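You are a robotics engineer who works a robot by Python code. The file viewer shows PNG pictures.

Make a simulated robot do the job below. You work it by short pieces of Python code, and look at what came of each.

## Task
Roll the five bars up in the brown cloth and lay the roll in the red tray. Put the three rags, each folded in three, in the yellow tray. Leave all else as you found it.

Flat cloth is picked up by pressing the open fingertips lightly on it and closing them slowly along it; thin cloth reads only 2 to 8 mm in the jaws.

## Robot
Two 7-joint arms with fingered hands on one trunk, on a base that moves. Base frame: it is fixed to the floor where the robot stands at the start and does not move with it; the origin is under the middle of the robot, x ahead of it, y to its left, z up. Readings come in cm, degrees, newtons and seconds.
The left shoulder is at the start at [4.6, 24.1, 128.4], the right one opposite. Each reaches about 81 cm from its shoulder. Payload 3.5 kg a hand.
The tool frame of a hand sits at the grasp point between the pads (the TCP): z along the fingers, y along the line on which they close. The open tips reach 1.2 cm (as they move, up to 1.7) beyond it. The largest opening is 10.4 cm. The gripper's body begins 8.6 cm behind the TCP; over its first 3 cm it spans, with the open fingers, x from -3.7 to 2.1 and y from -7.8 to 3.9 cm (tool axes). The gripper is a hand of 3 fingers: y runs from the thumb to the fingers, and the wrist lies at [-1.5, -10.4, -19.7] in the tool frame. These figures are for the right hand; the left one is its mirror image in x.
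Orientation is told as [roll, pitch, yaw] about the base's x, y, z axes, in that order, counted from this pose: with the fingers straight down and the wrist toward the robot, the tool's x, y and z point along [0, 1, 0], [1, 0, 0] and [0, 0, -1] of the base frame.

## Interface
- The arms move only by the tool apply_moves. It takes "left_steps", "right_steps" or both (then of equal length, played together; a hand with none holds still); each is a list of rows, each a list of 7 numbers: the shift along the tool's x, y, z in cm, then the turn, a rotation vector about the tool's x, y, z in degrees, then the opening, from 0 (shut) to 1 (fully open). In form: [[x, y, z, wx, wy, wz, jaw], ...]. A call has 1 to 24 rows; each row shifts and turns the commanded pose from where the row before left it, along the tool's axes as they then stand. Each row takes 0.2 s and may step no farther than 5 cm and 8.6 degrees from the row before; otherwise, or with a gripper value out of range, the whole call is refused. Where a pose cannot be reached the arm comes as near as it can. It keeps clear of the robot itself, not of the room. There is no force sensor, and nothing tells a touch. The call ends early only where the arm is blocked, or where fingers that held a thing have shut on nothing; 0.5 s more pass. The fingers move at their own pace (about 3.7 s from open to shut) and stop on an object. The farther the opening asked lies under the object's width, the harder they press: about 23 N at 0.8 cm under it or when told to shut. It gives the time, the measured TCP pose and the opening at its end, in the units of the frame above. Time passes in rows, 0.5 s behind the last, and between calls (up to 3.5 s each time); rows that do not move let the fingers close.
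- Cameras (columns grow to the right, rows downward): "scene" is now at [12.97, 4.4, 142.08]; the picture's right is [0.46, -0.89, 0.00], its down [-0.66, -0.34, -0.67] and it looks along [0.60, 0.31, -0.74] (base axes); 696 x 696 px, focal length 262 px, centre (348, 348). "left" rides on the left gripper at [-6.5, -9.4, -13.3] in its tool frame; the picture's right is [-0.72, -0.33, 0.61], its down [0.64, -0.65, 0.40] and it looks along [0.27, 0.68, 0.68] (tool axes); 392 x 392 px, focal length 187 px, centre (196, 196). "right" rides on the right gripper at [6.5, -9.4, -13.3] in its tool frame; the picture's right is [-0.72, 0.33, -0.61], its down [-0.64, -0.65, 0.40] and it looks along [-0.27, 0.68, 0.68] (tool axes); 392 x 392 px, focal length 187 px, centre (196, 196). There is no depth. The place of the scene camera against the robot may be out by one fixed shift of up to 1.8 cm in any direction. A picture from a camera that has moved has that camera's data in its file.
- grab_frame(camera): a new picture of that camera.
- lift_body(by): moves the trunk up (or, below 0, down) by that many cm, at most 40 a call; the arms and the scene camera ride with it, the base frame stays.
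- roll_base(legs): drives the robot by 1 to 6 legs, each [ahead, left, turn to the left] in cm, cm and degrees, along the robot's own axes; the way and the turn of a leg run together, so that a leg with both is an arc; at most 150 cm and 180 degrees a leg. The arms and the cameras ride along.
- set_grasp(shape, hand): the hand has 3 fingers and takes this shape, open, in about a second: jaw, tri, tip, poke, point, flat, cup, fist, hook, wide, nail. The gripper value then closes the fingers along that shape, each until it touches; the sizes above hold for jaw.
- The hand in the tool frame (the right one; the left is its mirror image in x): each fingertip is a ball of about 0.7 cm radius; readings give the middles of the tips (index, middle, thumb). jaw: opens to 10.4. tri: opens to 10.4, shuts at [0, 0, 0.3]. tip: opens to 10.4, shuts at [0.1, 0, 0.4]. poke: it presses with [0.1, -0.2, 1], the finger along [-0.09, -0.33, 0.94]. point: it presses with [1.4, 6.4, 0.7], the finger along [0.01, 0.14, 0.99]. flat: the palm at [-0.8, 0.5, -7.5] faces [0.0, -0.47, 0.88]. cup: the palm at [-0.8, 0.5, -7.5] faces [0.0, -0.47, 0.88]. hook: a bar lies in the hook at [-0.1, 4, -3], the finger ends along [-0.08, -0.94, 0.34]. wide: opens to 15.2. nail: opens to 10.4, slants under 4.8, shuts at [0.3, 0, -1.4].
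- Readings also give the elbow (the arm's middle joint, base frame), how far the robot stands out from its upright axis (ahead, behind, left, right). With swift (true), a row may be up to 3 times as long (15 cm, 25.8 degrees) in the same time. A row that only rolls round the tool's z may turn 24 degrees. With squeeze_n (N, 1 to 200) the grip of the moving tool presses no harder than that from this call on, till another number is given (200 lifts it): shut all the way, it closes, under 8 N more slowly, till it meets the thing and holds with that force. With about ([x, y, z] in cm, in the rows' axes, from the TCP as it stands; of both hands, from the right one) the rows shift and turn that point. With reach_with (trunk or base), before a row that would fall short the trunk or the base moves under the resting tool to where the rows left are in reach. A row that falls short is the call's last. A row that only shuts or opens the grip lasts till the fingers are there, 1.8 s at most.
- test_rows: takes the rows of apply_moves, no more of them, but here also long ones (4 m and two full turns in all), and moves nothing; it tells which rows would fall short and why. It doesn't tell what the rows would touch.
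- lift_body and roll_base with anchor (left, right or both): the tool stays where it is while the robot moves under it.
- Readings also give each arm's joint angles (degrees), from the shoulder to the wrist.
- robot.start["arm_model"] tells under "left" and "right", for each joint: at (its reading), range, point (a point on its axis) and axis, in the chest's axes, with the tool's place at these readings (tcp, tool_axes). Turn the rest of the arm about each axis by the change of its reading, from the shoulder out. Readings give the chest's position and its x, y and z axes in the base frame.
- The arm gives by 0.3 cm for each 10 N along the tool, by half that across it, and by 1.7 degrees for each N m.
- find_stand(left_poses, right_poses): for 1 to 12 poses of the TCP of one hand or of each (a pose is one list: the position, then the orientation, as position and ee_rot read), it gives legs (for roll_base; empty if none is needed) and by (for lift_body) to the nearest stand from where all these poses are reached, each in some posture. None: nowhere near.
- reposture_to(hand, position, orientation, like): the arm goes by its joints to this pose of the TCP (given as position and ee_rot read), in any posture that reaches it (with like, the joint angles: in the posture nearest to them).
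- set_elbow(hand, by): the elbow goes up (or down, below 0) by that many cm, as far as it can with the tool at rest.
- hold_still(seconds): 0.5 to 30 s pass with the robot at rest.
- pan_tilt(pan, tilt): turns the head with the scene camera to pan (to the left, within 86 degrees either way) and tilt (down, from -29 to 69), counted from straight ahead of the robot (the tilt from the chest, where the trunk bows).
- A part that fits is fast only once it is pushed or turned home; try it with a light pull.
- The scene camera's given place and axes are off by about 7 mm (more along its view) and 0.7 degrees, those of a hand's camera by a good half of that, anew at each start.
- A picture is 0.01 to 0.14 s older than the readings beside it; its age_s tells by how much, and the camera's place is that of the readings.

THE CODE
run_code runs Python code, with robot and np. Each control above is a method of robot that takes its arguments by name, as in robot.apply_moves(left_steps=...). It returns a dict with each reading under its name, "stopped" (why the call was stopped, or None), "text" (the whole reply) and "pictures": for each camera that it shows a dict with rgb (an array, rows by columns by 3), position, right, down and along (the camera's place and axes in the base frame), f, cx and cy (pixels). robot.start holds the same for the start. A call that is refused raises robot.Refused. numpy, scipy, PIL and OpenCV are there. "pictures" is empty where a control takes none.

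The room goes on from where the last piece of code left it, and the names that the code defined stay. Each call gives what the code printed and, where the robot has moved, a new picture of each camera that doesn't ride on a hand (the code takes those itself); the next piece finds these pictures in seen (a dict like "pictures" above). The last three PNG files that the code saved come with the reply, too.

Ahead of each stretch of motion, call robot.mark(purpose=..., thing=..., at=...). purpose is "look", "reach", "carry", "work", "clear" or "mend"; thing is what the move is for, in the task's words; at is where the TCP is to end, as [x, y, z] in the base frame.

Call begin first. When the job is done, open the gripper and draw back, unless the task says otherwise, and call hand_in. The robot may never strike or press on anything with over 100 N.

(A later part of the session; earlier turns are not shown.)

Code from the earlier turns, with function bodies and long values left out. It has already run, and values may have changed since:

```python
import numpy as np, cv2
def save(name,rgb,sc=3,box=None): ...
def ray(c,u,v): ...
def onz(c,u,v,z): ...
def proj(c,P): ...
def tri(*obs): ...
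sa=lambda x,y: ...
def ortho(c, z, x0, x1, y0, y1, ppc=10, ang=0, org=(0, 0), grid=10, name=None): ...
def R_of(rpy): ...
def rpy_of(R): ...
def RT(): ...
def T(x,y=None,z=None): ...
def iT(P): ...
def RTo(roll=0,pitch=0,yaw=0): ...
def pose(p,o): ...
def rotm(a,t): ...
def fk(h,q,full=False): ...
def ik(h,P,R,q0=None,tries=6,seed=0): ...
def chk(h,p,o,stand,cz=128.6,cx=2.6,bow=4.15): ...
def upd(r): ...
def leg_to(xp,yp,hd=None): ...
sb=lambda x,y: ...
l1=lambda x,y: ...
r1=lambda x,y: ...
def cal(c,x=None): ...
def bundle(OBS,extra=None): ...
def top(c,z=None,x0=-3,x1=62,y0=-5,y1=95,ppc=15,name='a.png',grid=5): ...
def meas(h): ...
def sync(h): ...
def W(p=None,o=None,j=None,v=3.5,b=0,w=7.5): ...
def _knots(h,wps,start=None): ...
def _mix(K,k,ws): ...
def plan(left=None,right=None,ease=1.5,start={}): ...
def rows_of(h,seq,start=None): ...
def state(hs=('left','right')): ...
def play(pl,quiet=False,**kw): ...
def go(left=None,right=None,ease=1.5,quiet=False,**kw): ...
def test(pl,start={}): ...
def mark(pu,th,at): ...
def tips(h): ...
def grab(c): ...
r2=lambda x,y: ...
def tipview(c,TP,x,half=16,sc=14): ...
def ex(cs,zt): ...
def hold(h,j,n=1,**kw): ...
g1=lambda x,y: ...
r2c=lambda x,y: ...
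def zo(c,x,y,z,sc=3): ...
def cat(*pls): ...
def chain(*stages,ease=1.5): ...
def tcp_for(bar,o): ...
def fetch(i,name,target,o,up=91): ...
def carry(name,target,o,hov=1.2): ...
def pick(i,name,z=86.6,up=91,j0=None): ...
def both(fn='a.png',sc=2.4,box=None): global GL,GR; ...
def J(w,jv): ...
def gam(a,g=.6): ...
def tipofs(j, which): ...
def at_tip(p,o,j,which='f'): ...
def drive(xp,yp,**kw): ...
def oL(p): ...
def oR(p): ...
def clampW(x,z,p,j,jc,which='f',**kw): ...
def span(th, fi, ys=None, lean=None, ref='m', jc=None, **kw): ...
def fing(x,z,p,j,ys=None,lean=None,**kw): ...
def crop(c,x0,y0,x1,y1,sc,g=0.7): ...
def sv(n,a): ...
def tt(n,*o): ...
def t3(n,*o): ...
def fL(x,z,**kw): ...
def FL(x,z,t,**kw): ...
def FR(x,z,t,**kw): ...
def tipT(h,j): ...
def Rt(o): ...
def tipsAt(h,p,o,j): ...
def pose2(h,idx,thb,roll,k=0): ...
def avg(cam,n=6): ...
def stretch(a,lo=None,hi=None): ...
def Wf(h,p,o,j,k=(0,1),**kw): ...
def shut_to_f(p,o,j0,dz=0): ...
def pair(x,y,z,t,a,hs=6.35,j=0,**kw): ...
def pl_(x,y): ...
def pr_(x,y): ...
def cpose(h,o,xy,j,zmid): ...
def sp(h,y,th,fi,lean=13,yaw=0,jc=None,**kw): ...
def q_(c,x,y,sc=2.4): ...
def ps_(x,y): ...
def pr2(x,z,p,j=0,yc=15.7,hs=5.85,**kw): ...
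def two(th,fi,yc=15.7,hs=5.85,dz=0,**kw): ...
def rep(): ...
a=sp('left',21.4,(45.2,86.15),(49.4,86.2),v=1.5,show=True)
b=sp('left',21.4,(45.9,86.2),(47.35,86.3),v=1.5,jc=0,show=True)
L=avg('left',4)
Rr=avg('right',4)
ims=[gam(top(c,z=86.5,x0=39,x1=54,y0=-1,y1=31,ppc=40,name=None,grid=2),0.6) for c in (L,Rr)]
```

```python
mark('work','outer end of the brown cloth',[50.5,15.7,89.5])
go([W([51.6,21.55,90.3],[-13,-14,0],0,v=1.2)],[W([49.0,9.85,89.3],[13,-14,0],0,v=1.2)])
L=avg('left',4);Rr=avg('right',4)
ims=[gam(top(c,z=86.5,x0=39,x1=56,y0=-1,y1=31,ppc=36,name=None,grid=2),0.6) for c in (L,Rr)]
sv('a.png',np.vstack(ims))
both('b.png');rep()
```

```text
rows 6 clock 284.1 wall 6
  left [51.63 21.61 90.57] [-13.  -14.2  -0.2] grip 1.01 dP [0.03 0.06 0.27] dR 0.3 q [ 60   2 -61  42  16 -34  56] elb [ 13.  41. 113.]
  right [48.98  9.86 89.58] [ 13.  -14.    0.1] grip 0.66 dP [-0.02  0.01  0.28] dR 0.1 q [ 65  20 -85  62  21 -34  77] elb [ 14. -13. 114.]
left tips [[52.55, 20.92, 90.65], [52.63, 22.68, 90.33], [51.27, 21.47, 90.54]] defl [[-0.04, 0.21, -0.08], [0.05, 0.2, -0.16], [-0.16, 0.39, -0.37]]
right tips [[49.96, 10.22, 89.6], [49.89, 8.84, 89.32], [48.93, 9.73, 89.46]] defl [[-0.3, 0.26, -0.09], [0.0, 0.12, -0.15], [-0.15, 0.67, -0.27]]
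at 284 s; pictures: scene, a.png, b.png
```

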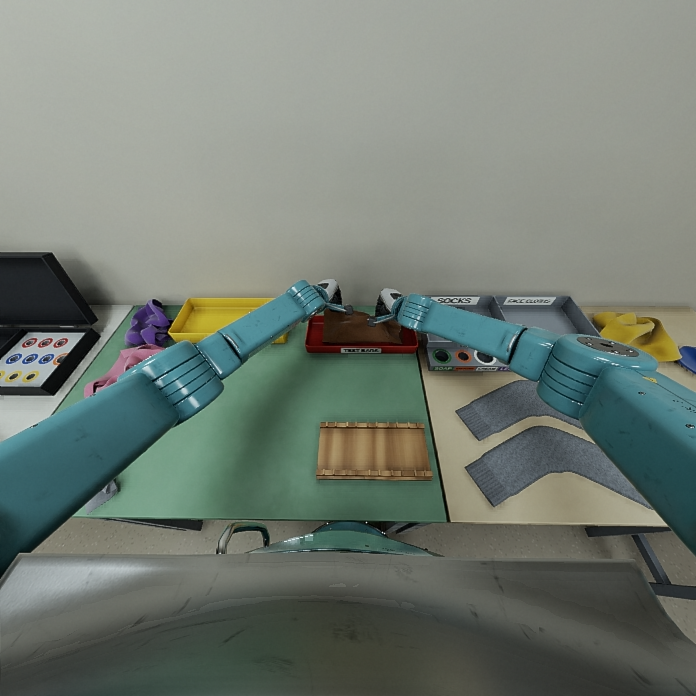

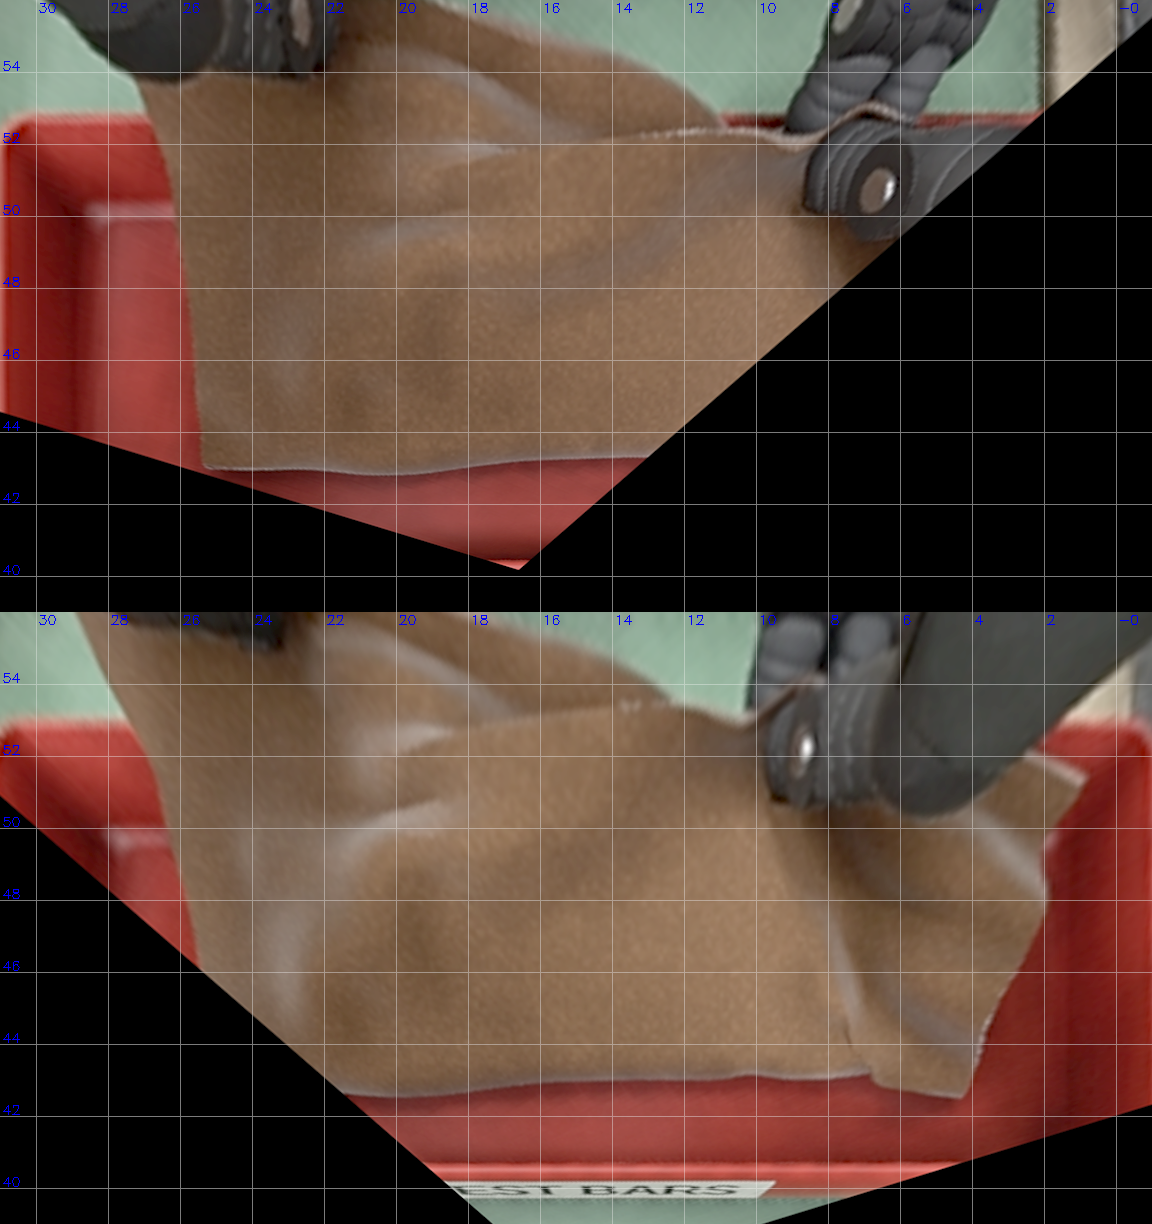

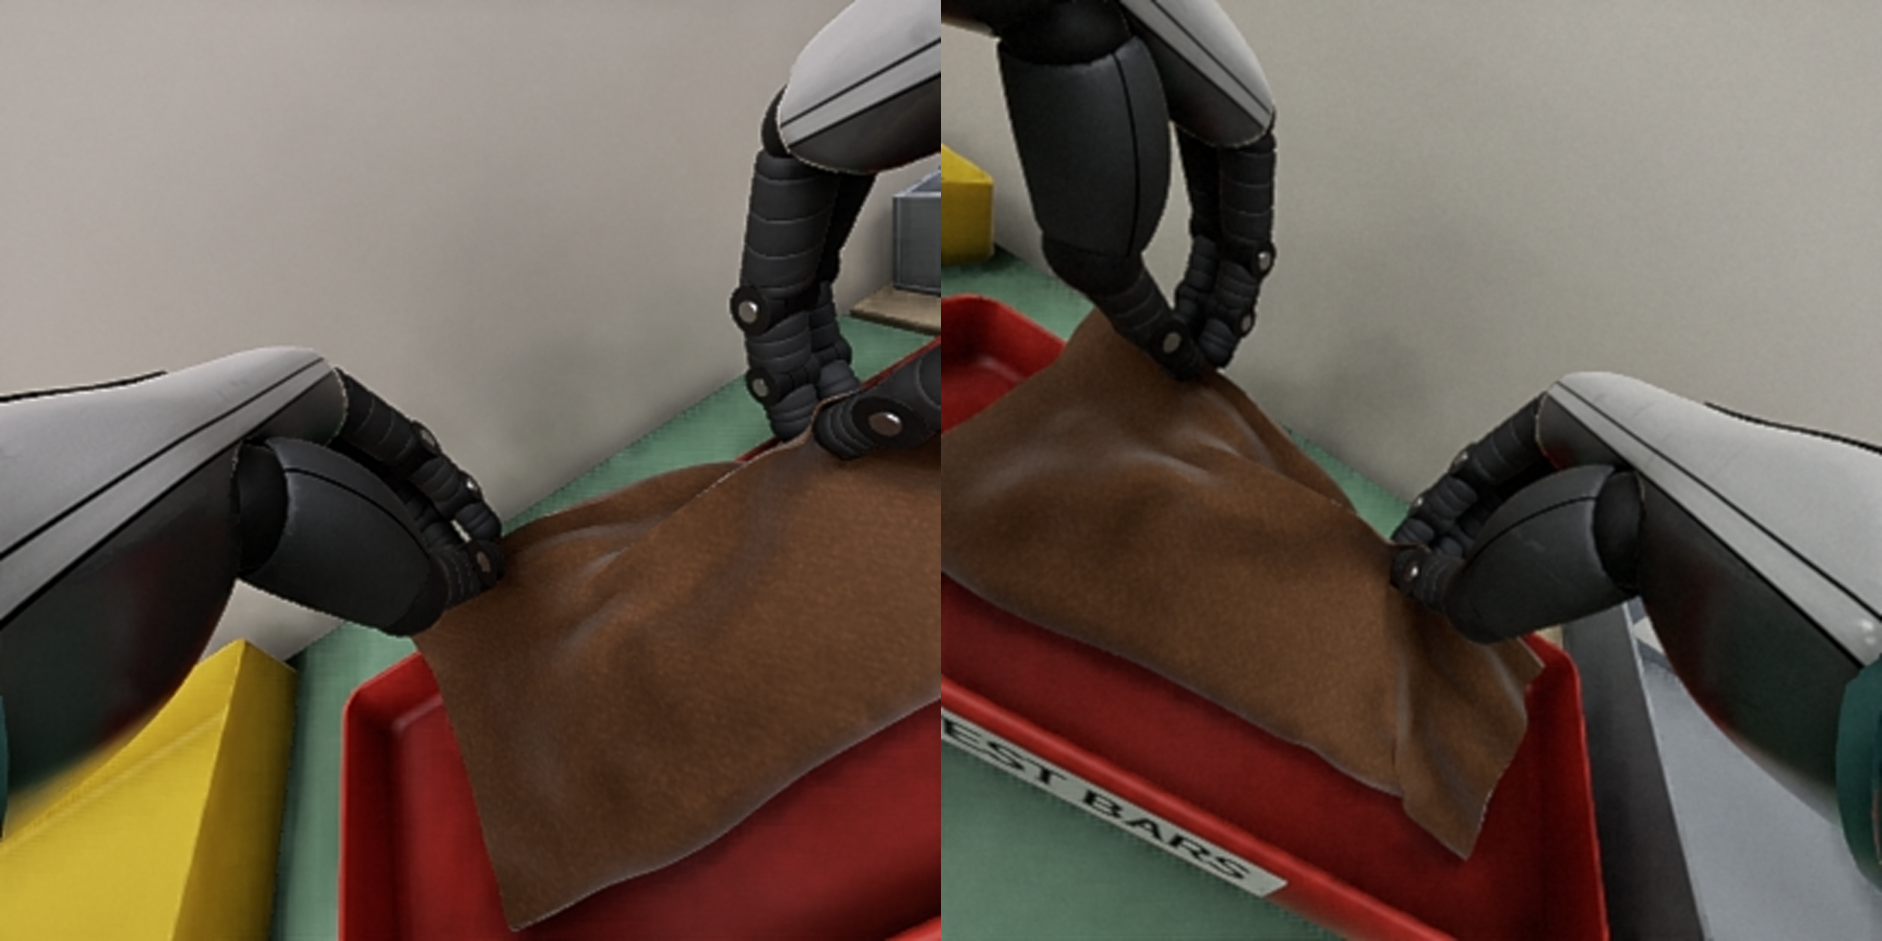

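```python
mark('work','outer end of the brown cloth',[51,15.7,88.3])
pl=chain(dict(left=[W([52.7,21.55,88.3],[-13,-14,0],0,v=1.2)],right=[W([49.7,9.85,87.7],[13,-14,0],0,v=1.2)]),
 dict(left=[J(W([52.7,21.55,88.6],[-13,-14,0],2.0),0.5),W([50.5,21.55,91],[-13,-14,0],2.2,v=1.5)],right=[J(W([49.7,9.85,88.0],[13,-14,0],2.0),0.5),W([49.8,9.85,91],[13,-14,0],2.2,v=1.5)]))
play(pl)
L=avg('left',4);Rr=avg('right',4)
ims=[gam(top(c,z=86.5,x0=39,x1=56,y0=-1,y1=31,ppc=36,name=None,grid=2),0.6) for c in (L,Rr)]
sv('a.png',np.vstack(ims))
both('b.png');print(iT(L['position']),iT(Rr['position']))
```

```text
rows 12 clock 287.8 wall 11
  left [50.49 21.64 91.2 ] [-13.  -14.2  -0.1] grip 2.22 dP [-0.01  0.09  0.2 ] dR 0.2 q [ 64   7 -76  50  20 -36  69] elb [ 14.  44. 114.]
  right [49.82  9.88 91.28] [ 13.  -14.    0.1] grip 2.22 dP [0.02 0.03 0.28] dR 0.1 q [ 67  19 -84  61  24 -35  74] elb [ 14. -12. 115.]
[ 37.74908663  18.36519694 102.82      ] [ 37.22949441  13.30059193 103.03      ]
at 288 s; pictures: scene, a.png, b.png
```

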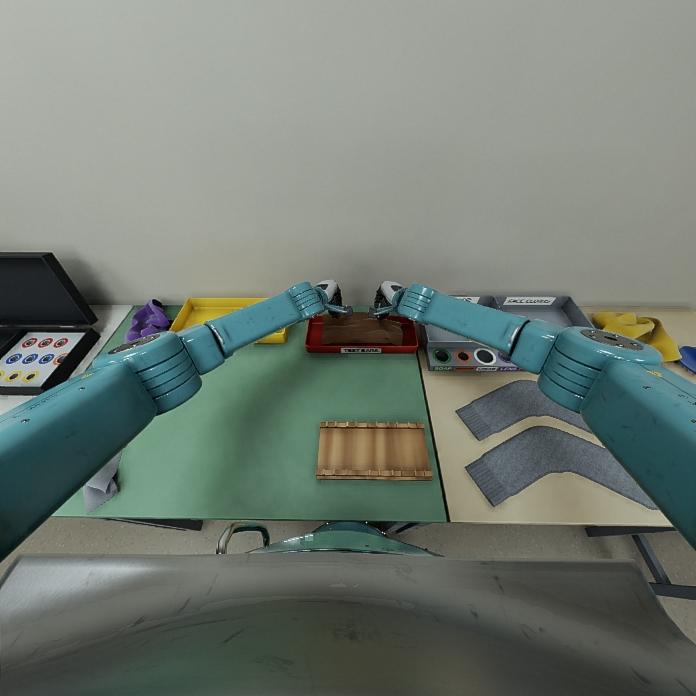

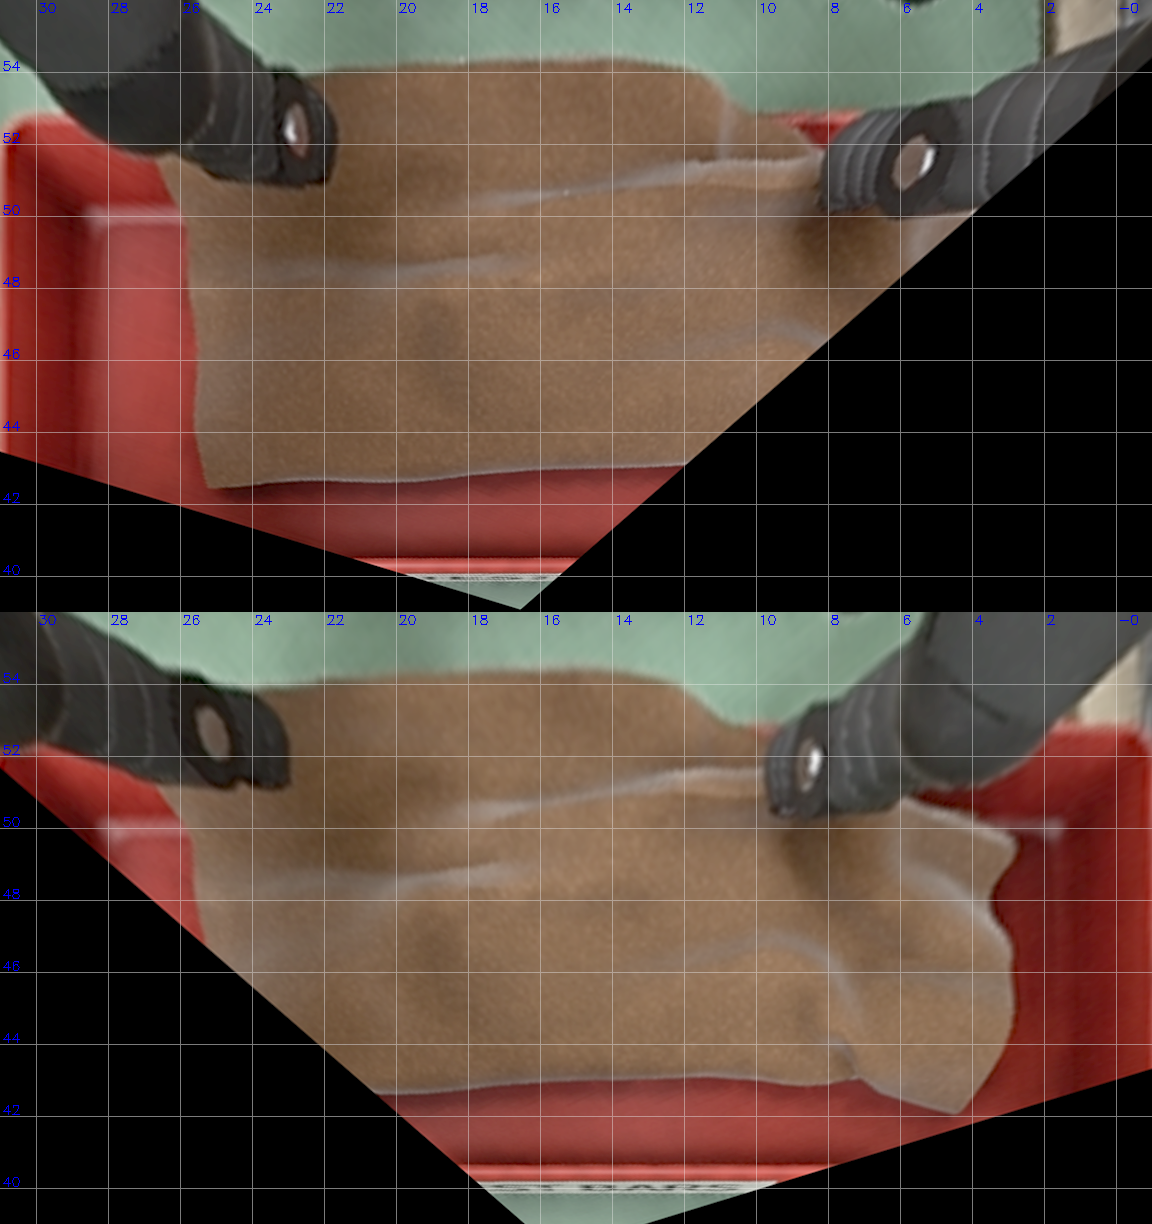

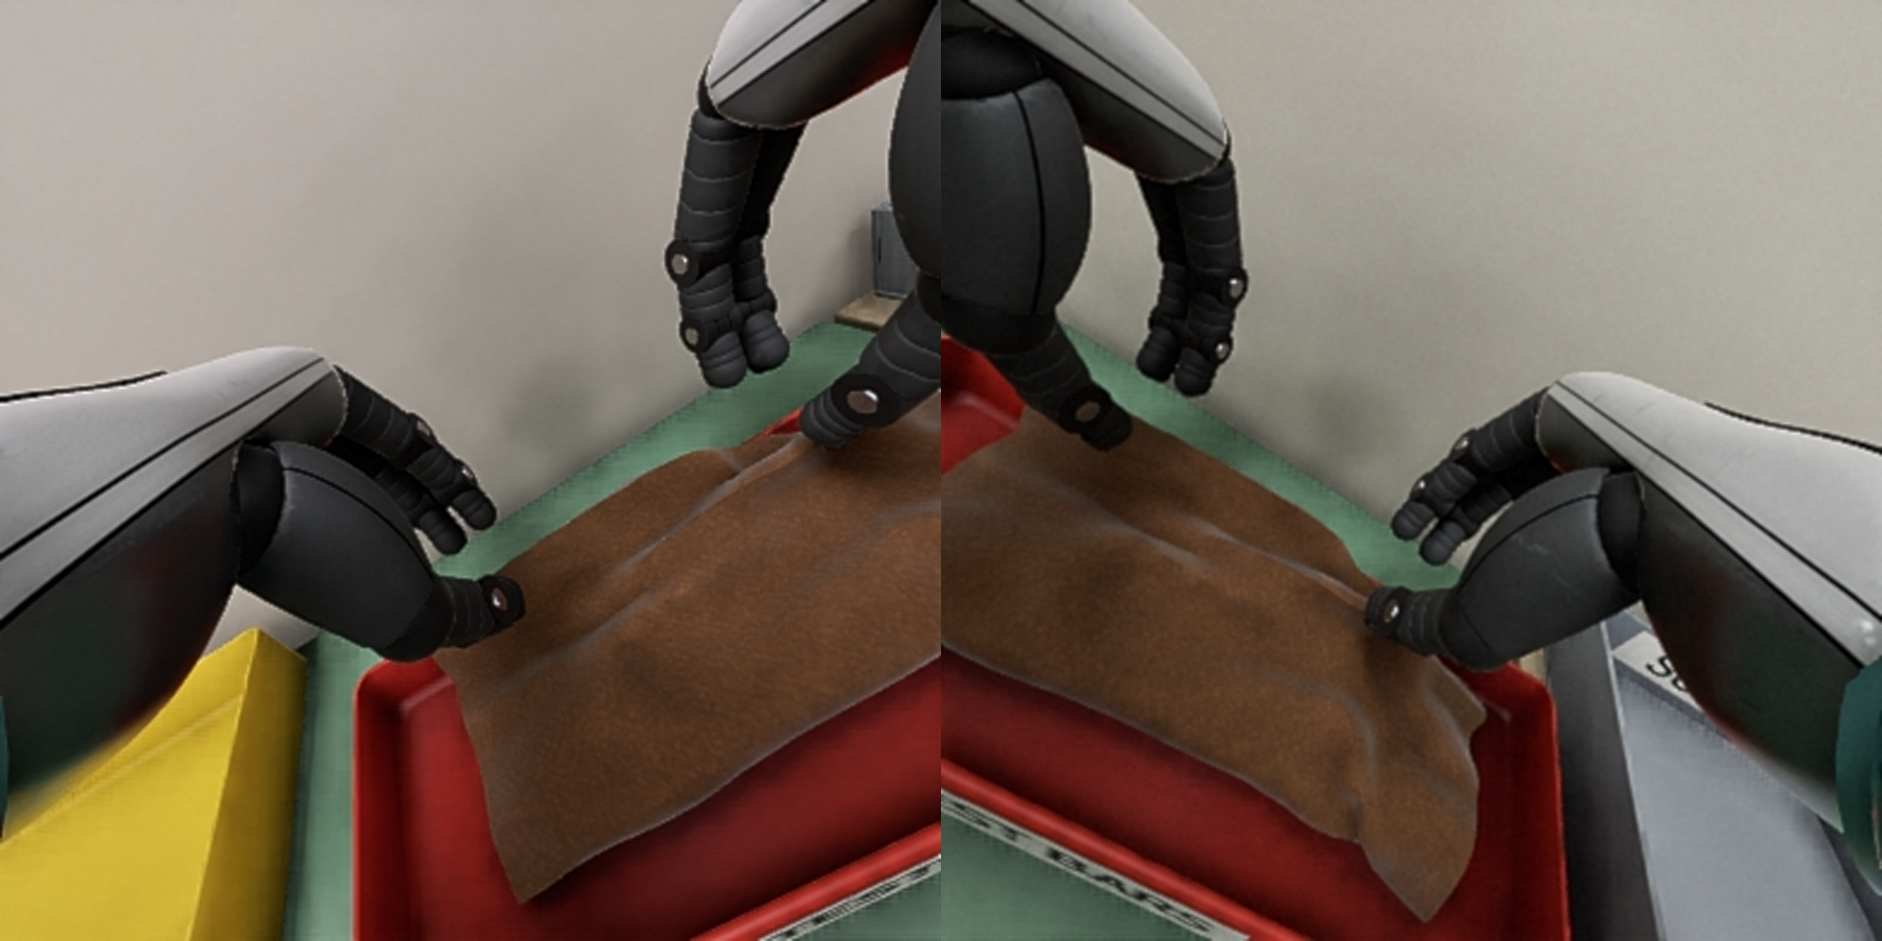

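```python
mark('reach','roll of five bars in the brown cloth',[48.4,15.5,87])
a=two((47.2,86.6),(49.1,86.4),yc=15.5,v=1.5,show=True)
go([a[0]],[a[1]]);rep();both('a.png')
```

```text
left [48.15 86.98 -2.61  0.44]
right [48.15 86.98 -2.61  0.44]
rows 5 clock 289.3 wall 4
  left [48.19 21.42 87.21] [-13.2  -2.5   0. ] grip 0.7 dP [0.04 0.07 0.23] dR 0.2 q [ 64   2 -76  39  39 -37  54] elb [ 14.  41. 114.]
  right [48.18  9.69 87.28] [13.2 -2.7  0.2] grip 0.66 dP [0.03 0.04 0.3 ] dR 0.3 q [ 69  15 -89  50  48 -34  60] elb [ 15. -10. 116.]
left tips [[48.76, 20.94, 87.11], [48.84, 22.35, 86.75], [47.89, 21.38, 87.18]] defl [[0.16, -0.35, -0.15], [-0.08, -0.29, -0.12], [-0.03, 0.67, -0.32]]
right tips [[48.95, 10.32, 87.19], [48.87, 8.65, 86.77], [47.67, 9.64, 87.21]] defl [[-0.02, -0.15, -0.11], [-0.04, -0.26, -0.09], [-0.06, 0.46, -0.31]]
at 289 s; pictures: scene, a.png
```

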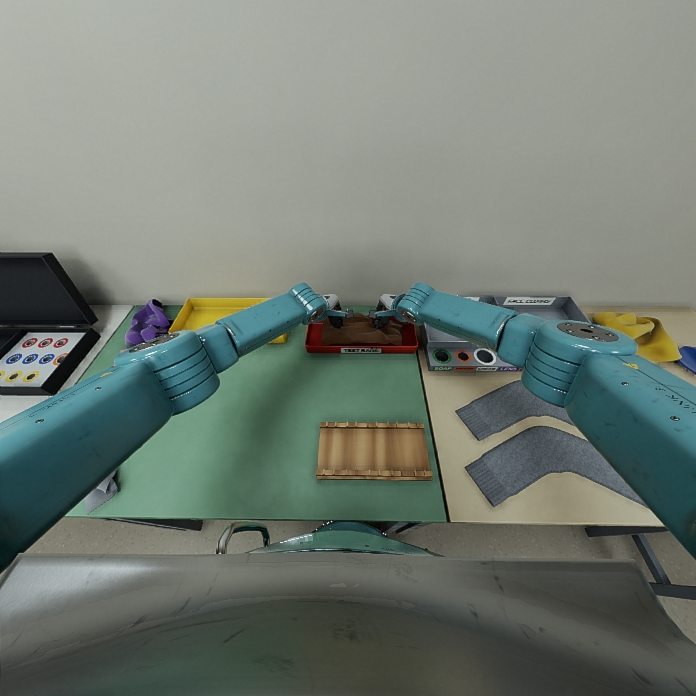

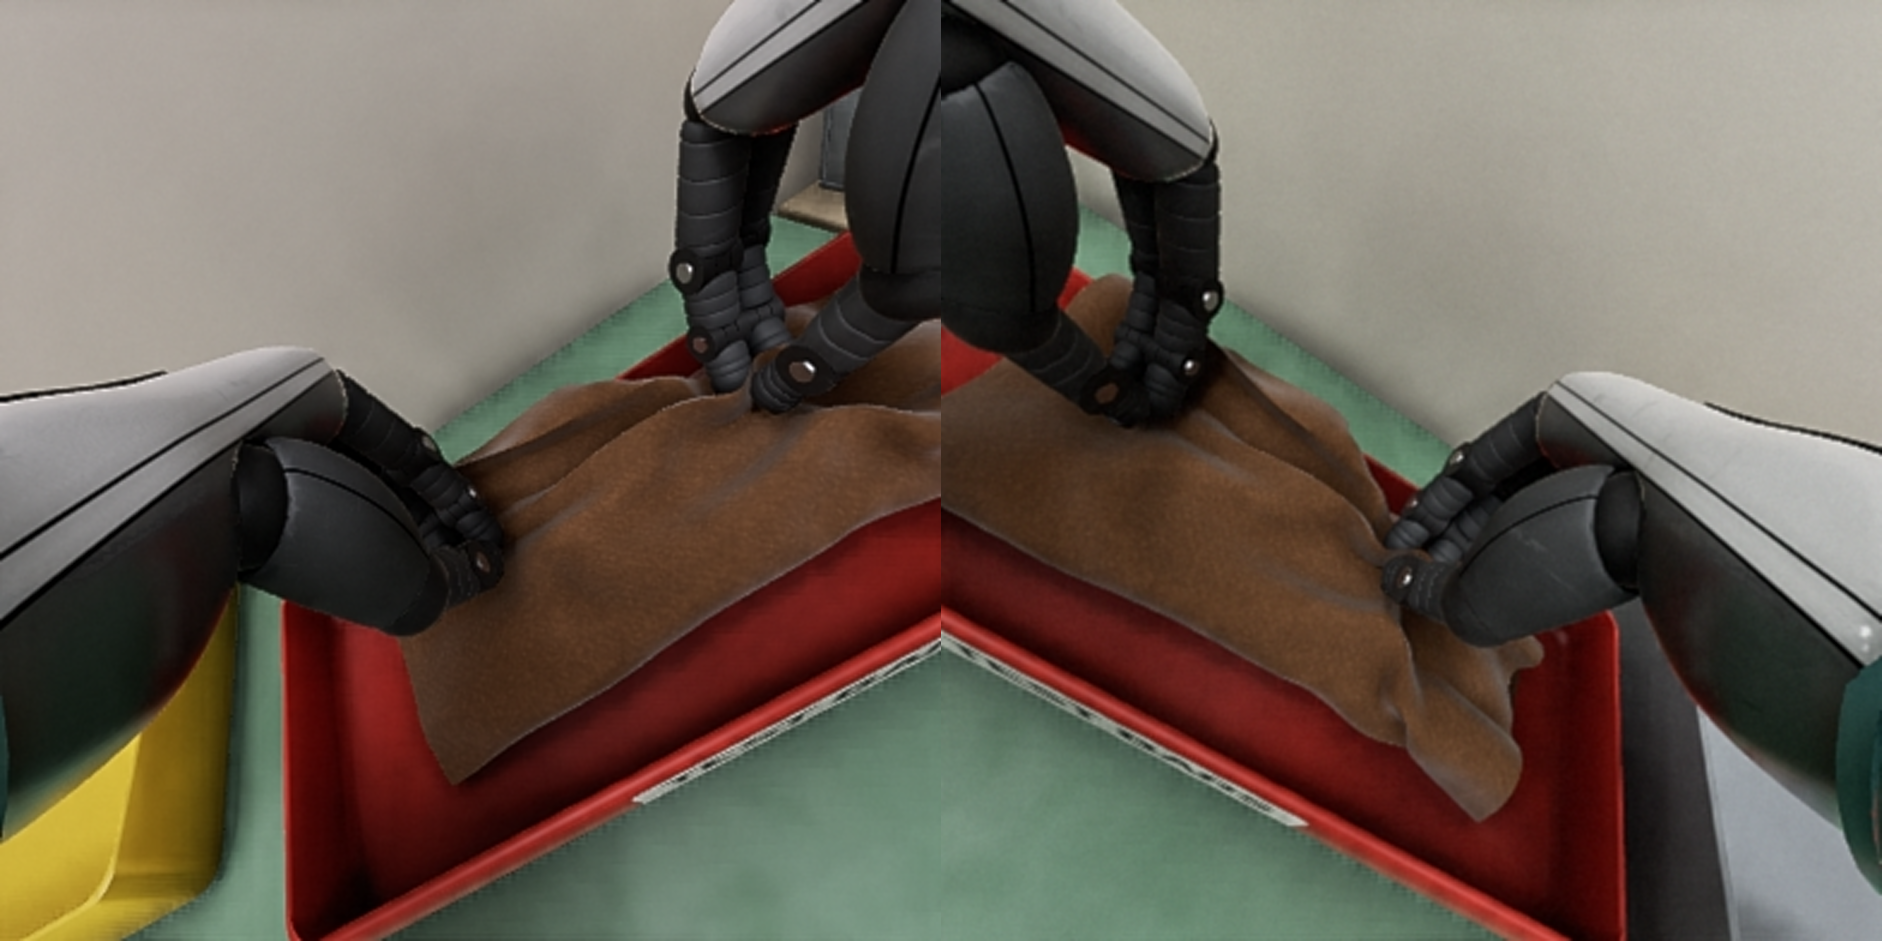

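```python
mark('work','roll of five bars in the brown cloth',[43,15.5,86.9])
a=two((47.1,86.25),(49.0,86.05),yc=15.5,v=1.5)
b=two((45.1,86.35),(47.0,86.1),yc=15.5,v=0.6)
go([a[0],b[0]],[a[1],b[1]]);rep();both('a.png')
```

```text
rows 6 clock 291.1 wall 11
  left [46.09 21.33 87.19] [-13.   -1.4  -0.3] grip 0.51 dP [ 0.02 -0.02  0.49] dR 0.4 q [ 63   6 -76  49  35 -42  60] elb [ 14.  43. 113.]
  right [46.09  9.61 87.17] [13.  -1.5  0.2] grip 0.0 dP [ 0.03 -0.04  0.47] dR 0.4 q [ 68  19 -89  58  44 -37  64] elb [ 14. -12. 116.]
left tips [[46.99, 20.72, 86.99], [47.01, 22.29, 86.56], [45.07, 21.22, 86.93]] defl [[0.06, -0.02, -0.03], [-0.01, -0.02, 0.04], [-0.06, -0.05, -0.08]]
right tips [[46.82, 10.27, 86.88], [46.71, 8.59, 86.62], [45.33, 9.73, 86.97]] defl [[-0.03, -0.2, 0.07], [-0.02, -0.32, -0.06], [0.08, 0.2, -0.14]]
at 291 s; pictures: scene, a.png
```

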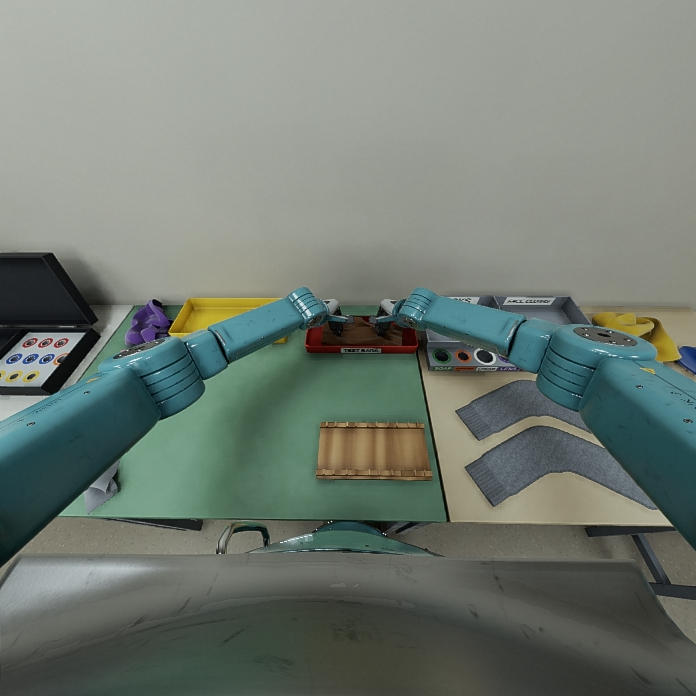

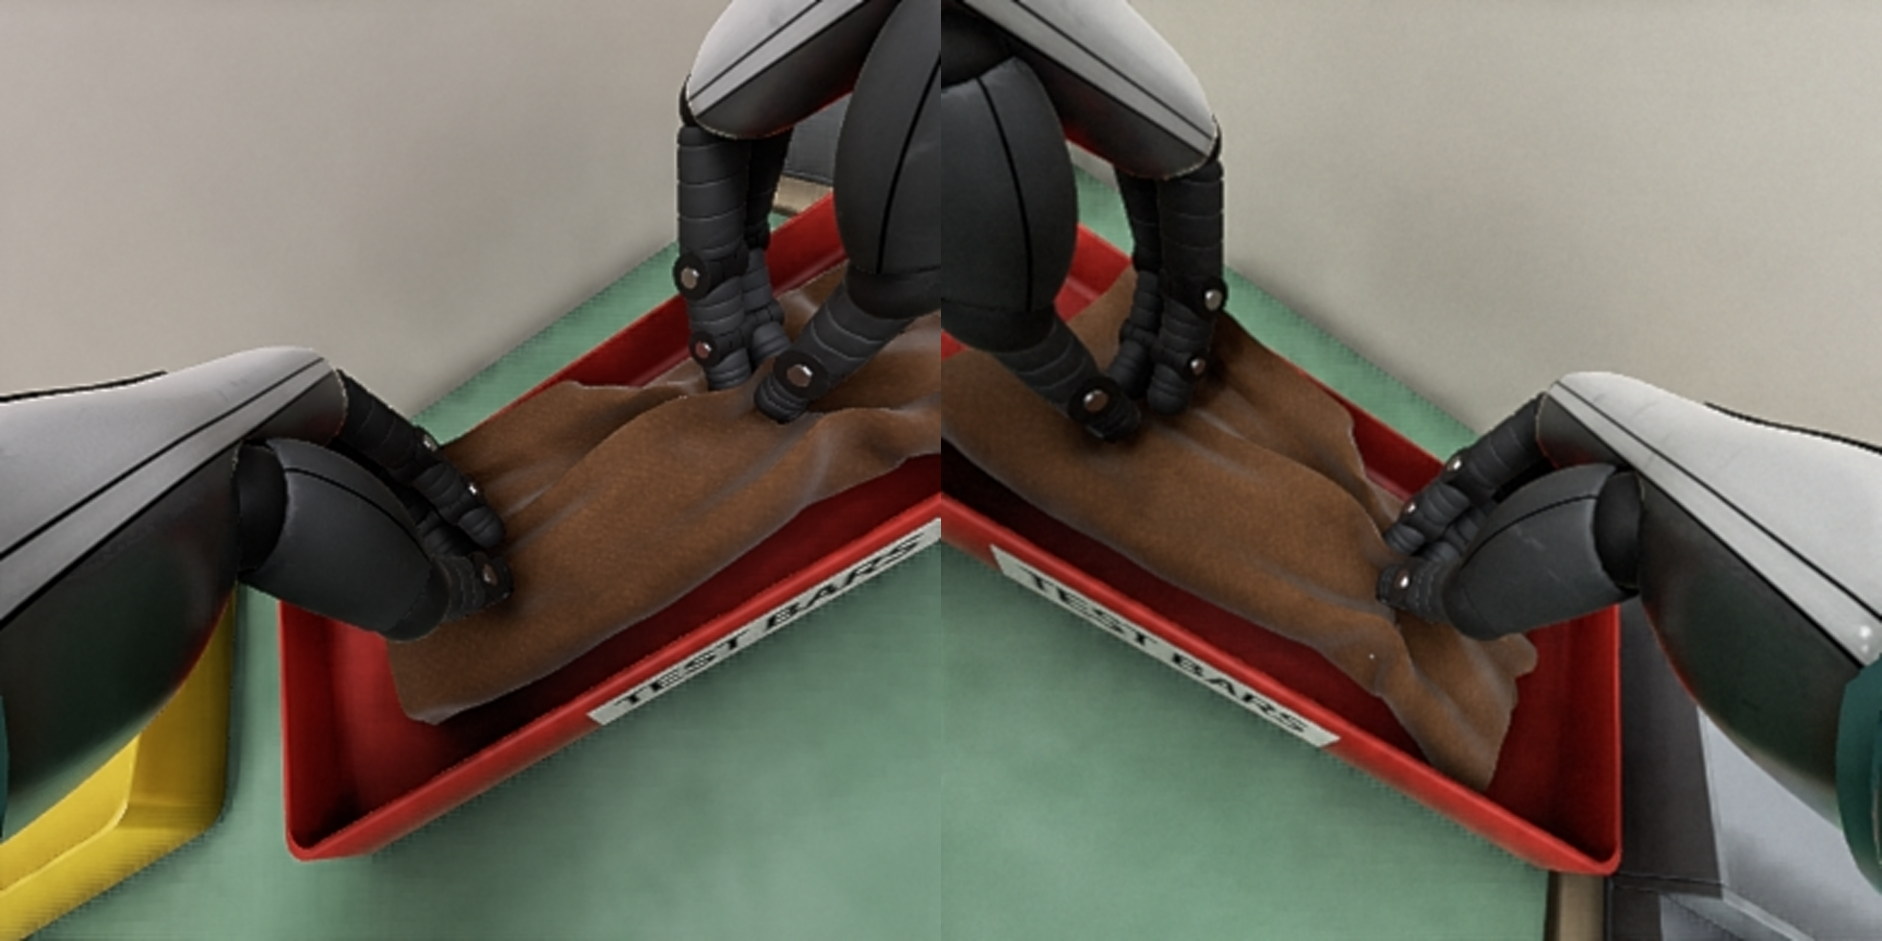

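```python
b=two((42.3,86.65),(44.1,86.1),yc=15.5,v=0.7,show=True)
go([b[0]],[b[1]]);rep();both('a.png')
L=avg('left',4);Rr=avg('right',4)
ims=[gam(top(c,z=86.0,x0=39,x1=56,y0=-1,y1=31,ppc=36,name=None,grid=2),0.6) for c in (L,Rr)]
sv('b.png',np.vstack(ims))
```

```text
left [43.29 86.84  8.24  0.41]
right [43.29 86.84  8.24  0.41]
rows 6 clock 294.6 wall 27
  left [43.33 21.34 87.23] [-12.9   8.2  -0.2] grip 0.23 dP [ 0.03 -0.01  0.39] dR 0.2 q [ 64   7 -74  51  45 -51  54] elb [ 14.  44. 114.]
  right [43.37  9.61 87.13] [12.9  8.1  0.1] grip 0.0 dP [ 0.08 -0.04  0.29] dR 0.2 q [ 69  19 -88  59  56 -45  57] elb [ 15. -12. 116.]
left tips [[44.18, 20.73, 86.88], [43.92, 22.38, 86.63], [42.27, 21.31, 87.08]] defl [[0.06, -0.01, -0.03], [0.03, -0.24, -0.12], [0.03, -0.06, -0.04]]
right tips [[43.93, 10.27, 86.71], [43.69, 8.59, 86.43], [42.52, 9.69, 86.81]] defl [[-0.03, -0.29, 0.1], [-0.04, -0.5, 0.02], [-0.02, 0.16, 0.1]]
at 295 s; pictures: scene, a.png, b.png
```

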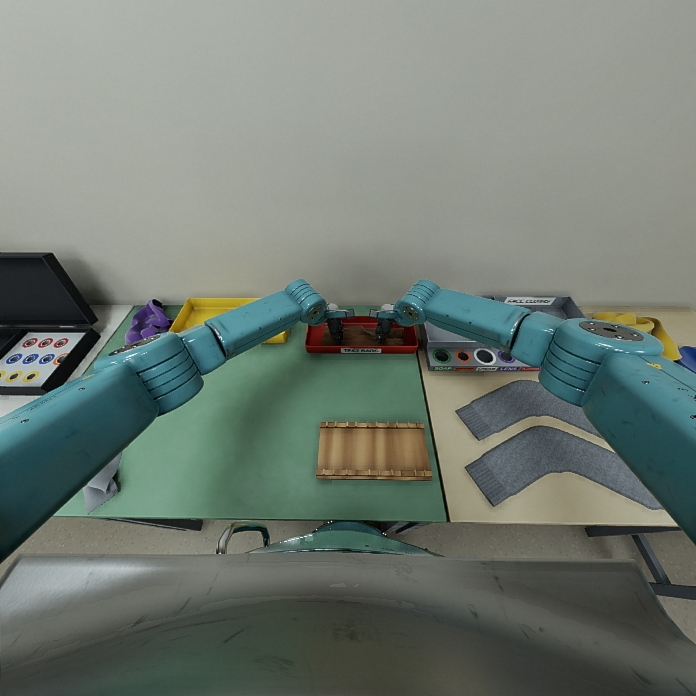

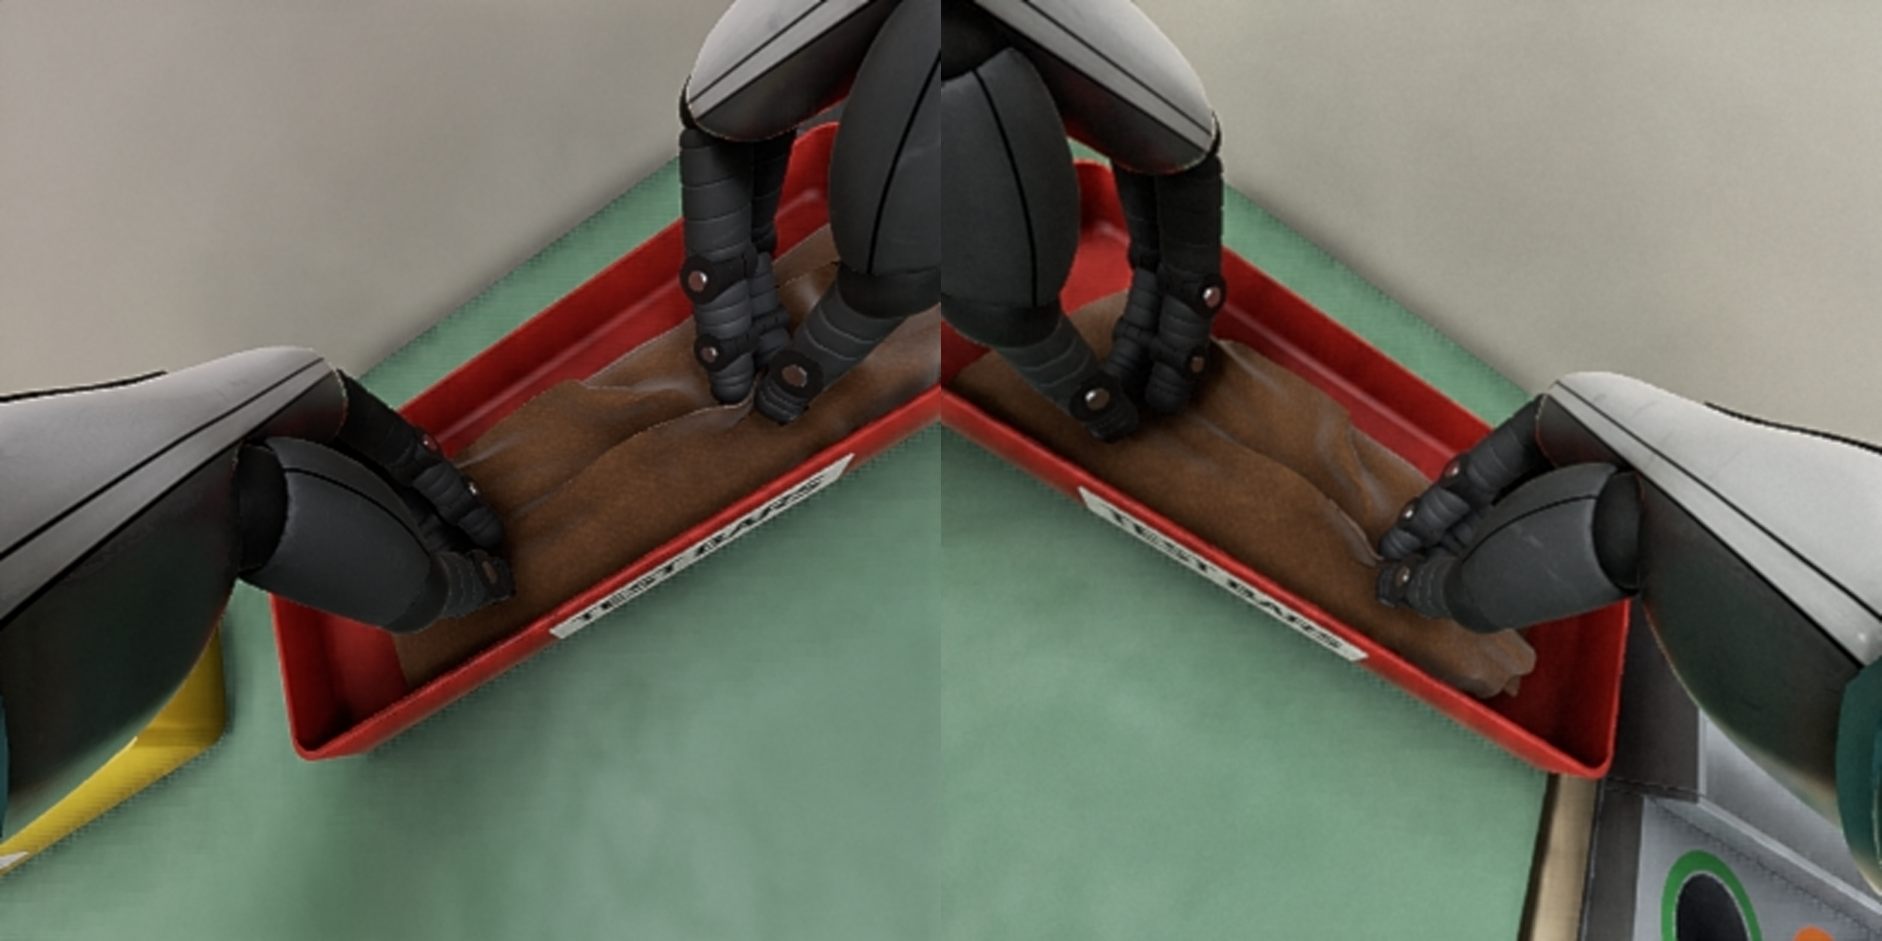

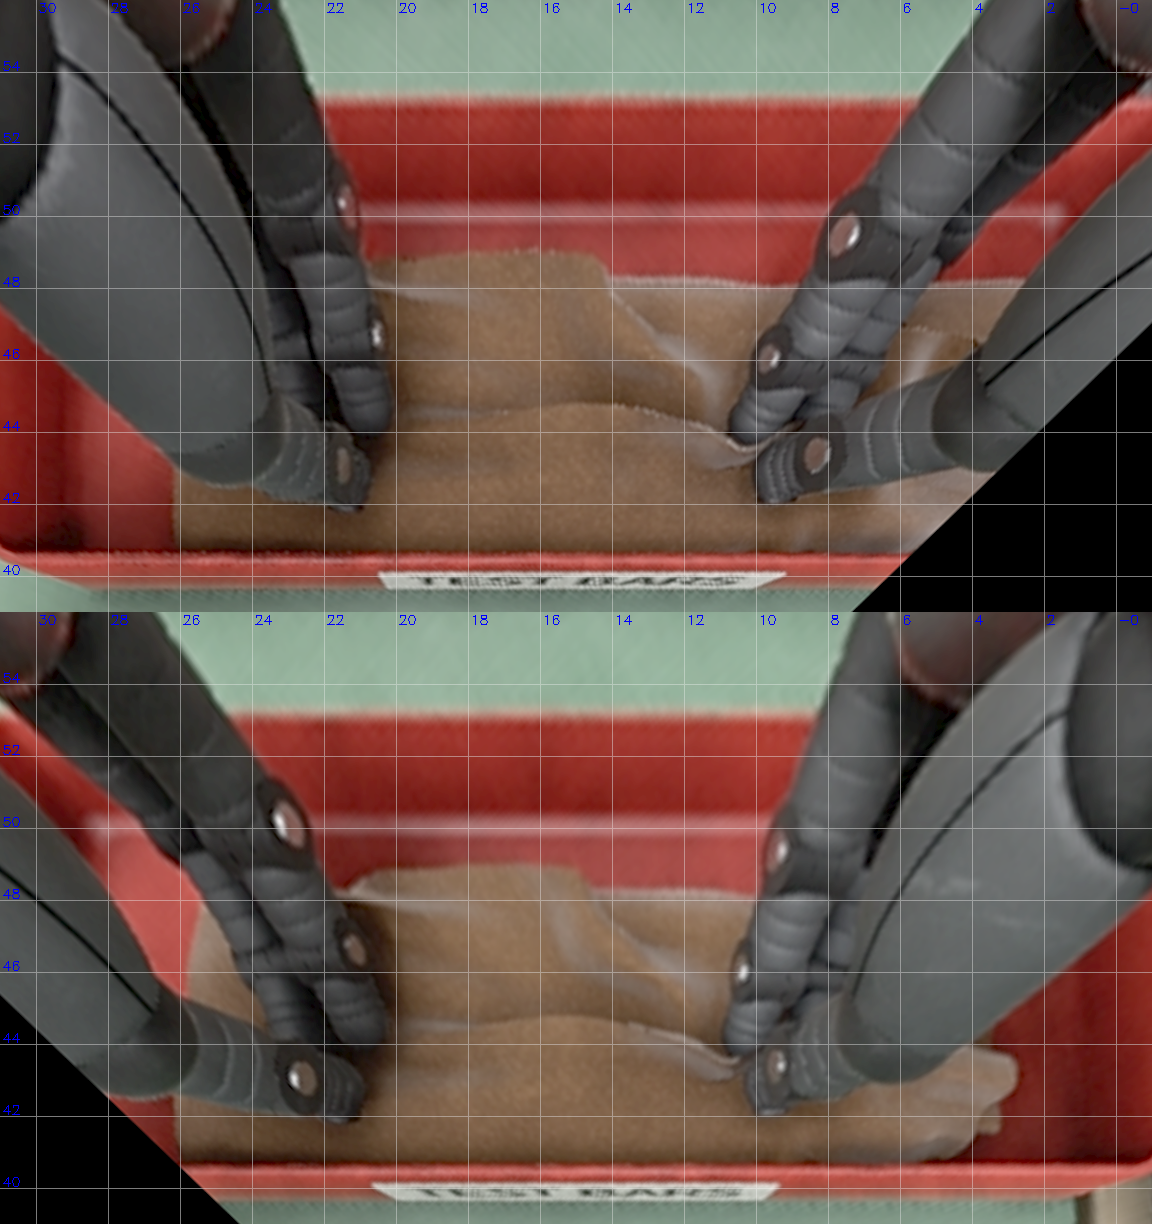

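```python
mark('work','roll of five bars in the brown cloth',[45.2,9.8,86.9])
b=sp('right',9.9,(42.6,86.3),(47.8,86.2),v=1.0,show=True)
go(None,[J(b,0.35)]);rep();both('a.png')
L=avg('left',4);Rr=avg('right',4)
ims=[gam(top(c,z=86.0,x0=39,x1=56,y0=-1,y1=31,ppc=36,name=None,grid=2),0.6) for c in (L,Rr)]
sv('b.png',np.vstack(ims))
```

```text
right [45.21 86.73 -2.06  3.74]
rows 12 clock 297.6 wall 30
  right [45.2   9.88 87.2 ] [12.9 -2.4  0.2] grip 3.82 dP [-0.   -0.02  0.47] dR 0.4 q [ 67  20 -89  63  39 -38  69] elb [ 14. -13. 115.]
left tips [[44.2, 20.77, 87.04], [44.07, 22.38, 86.66], [42.29, 21.34, 87.23]] defl [[0.06, -0.01, -0.03], [0.01, -0.09, -0.01], [0.03, -0.06, -0.04]]
right tips [[47.73, 10.56, 87.08], [48.13, 8.98, 86.63], [42.6, 9.98, 86.83]] defl [[0.0, -0.05, -0.01], [0.05, 0.33, 0.09], [0.04, 0.0, -0.06]]
at 299 s; pictures: scene, a.png, b.png
```

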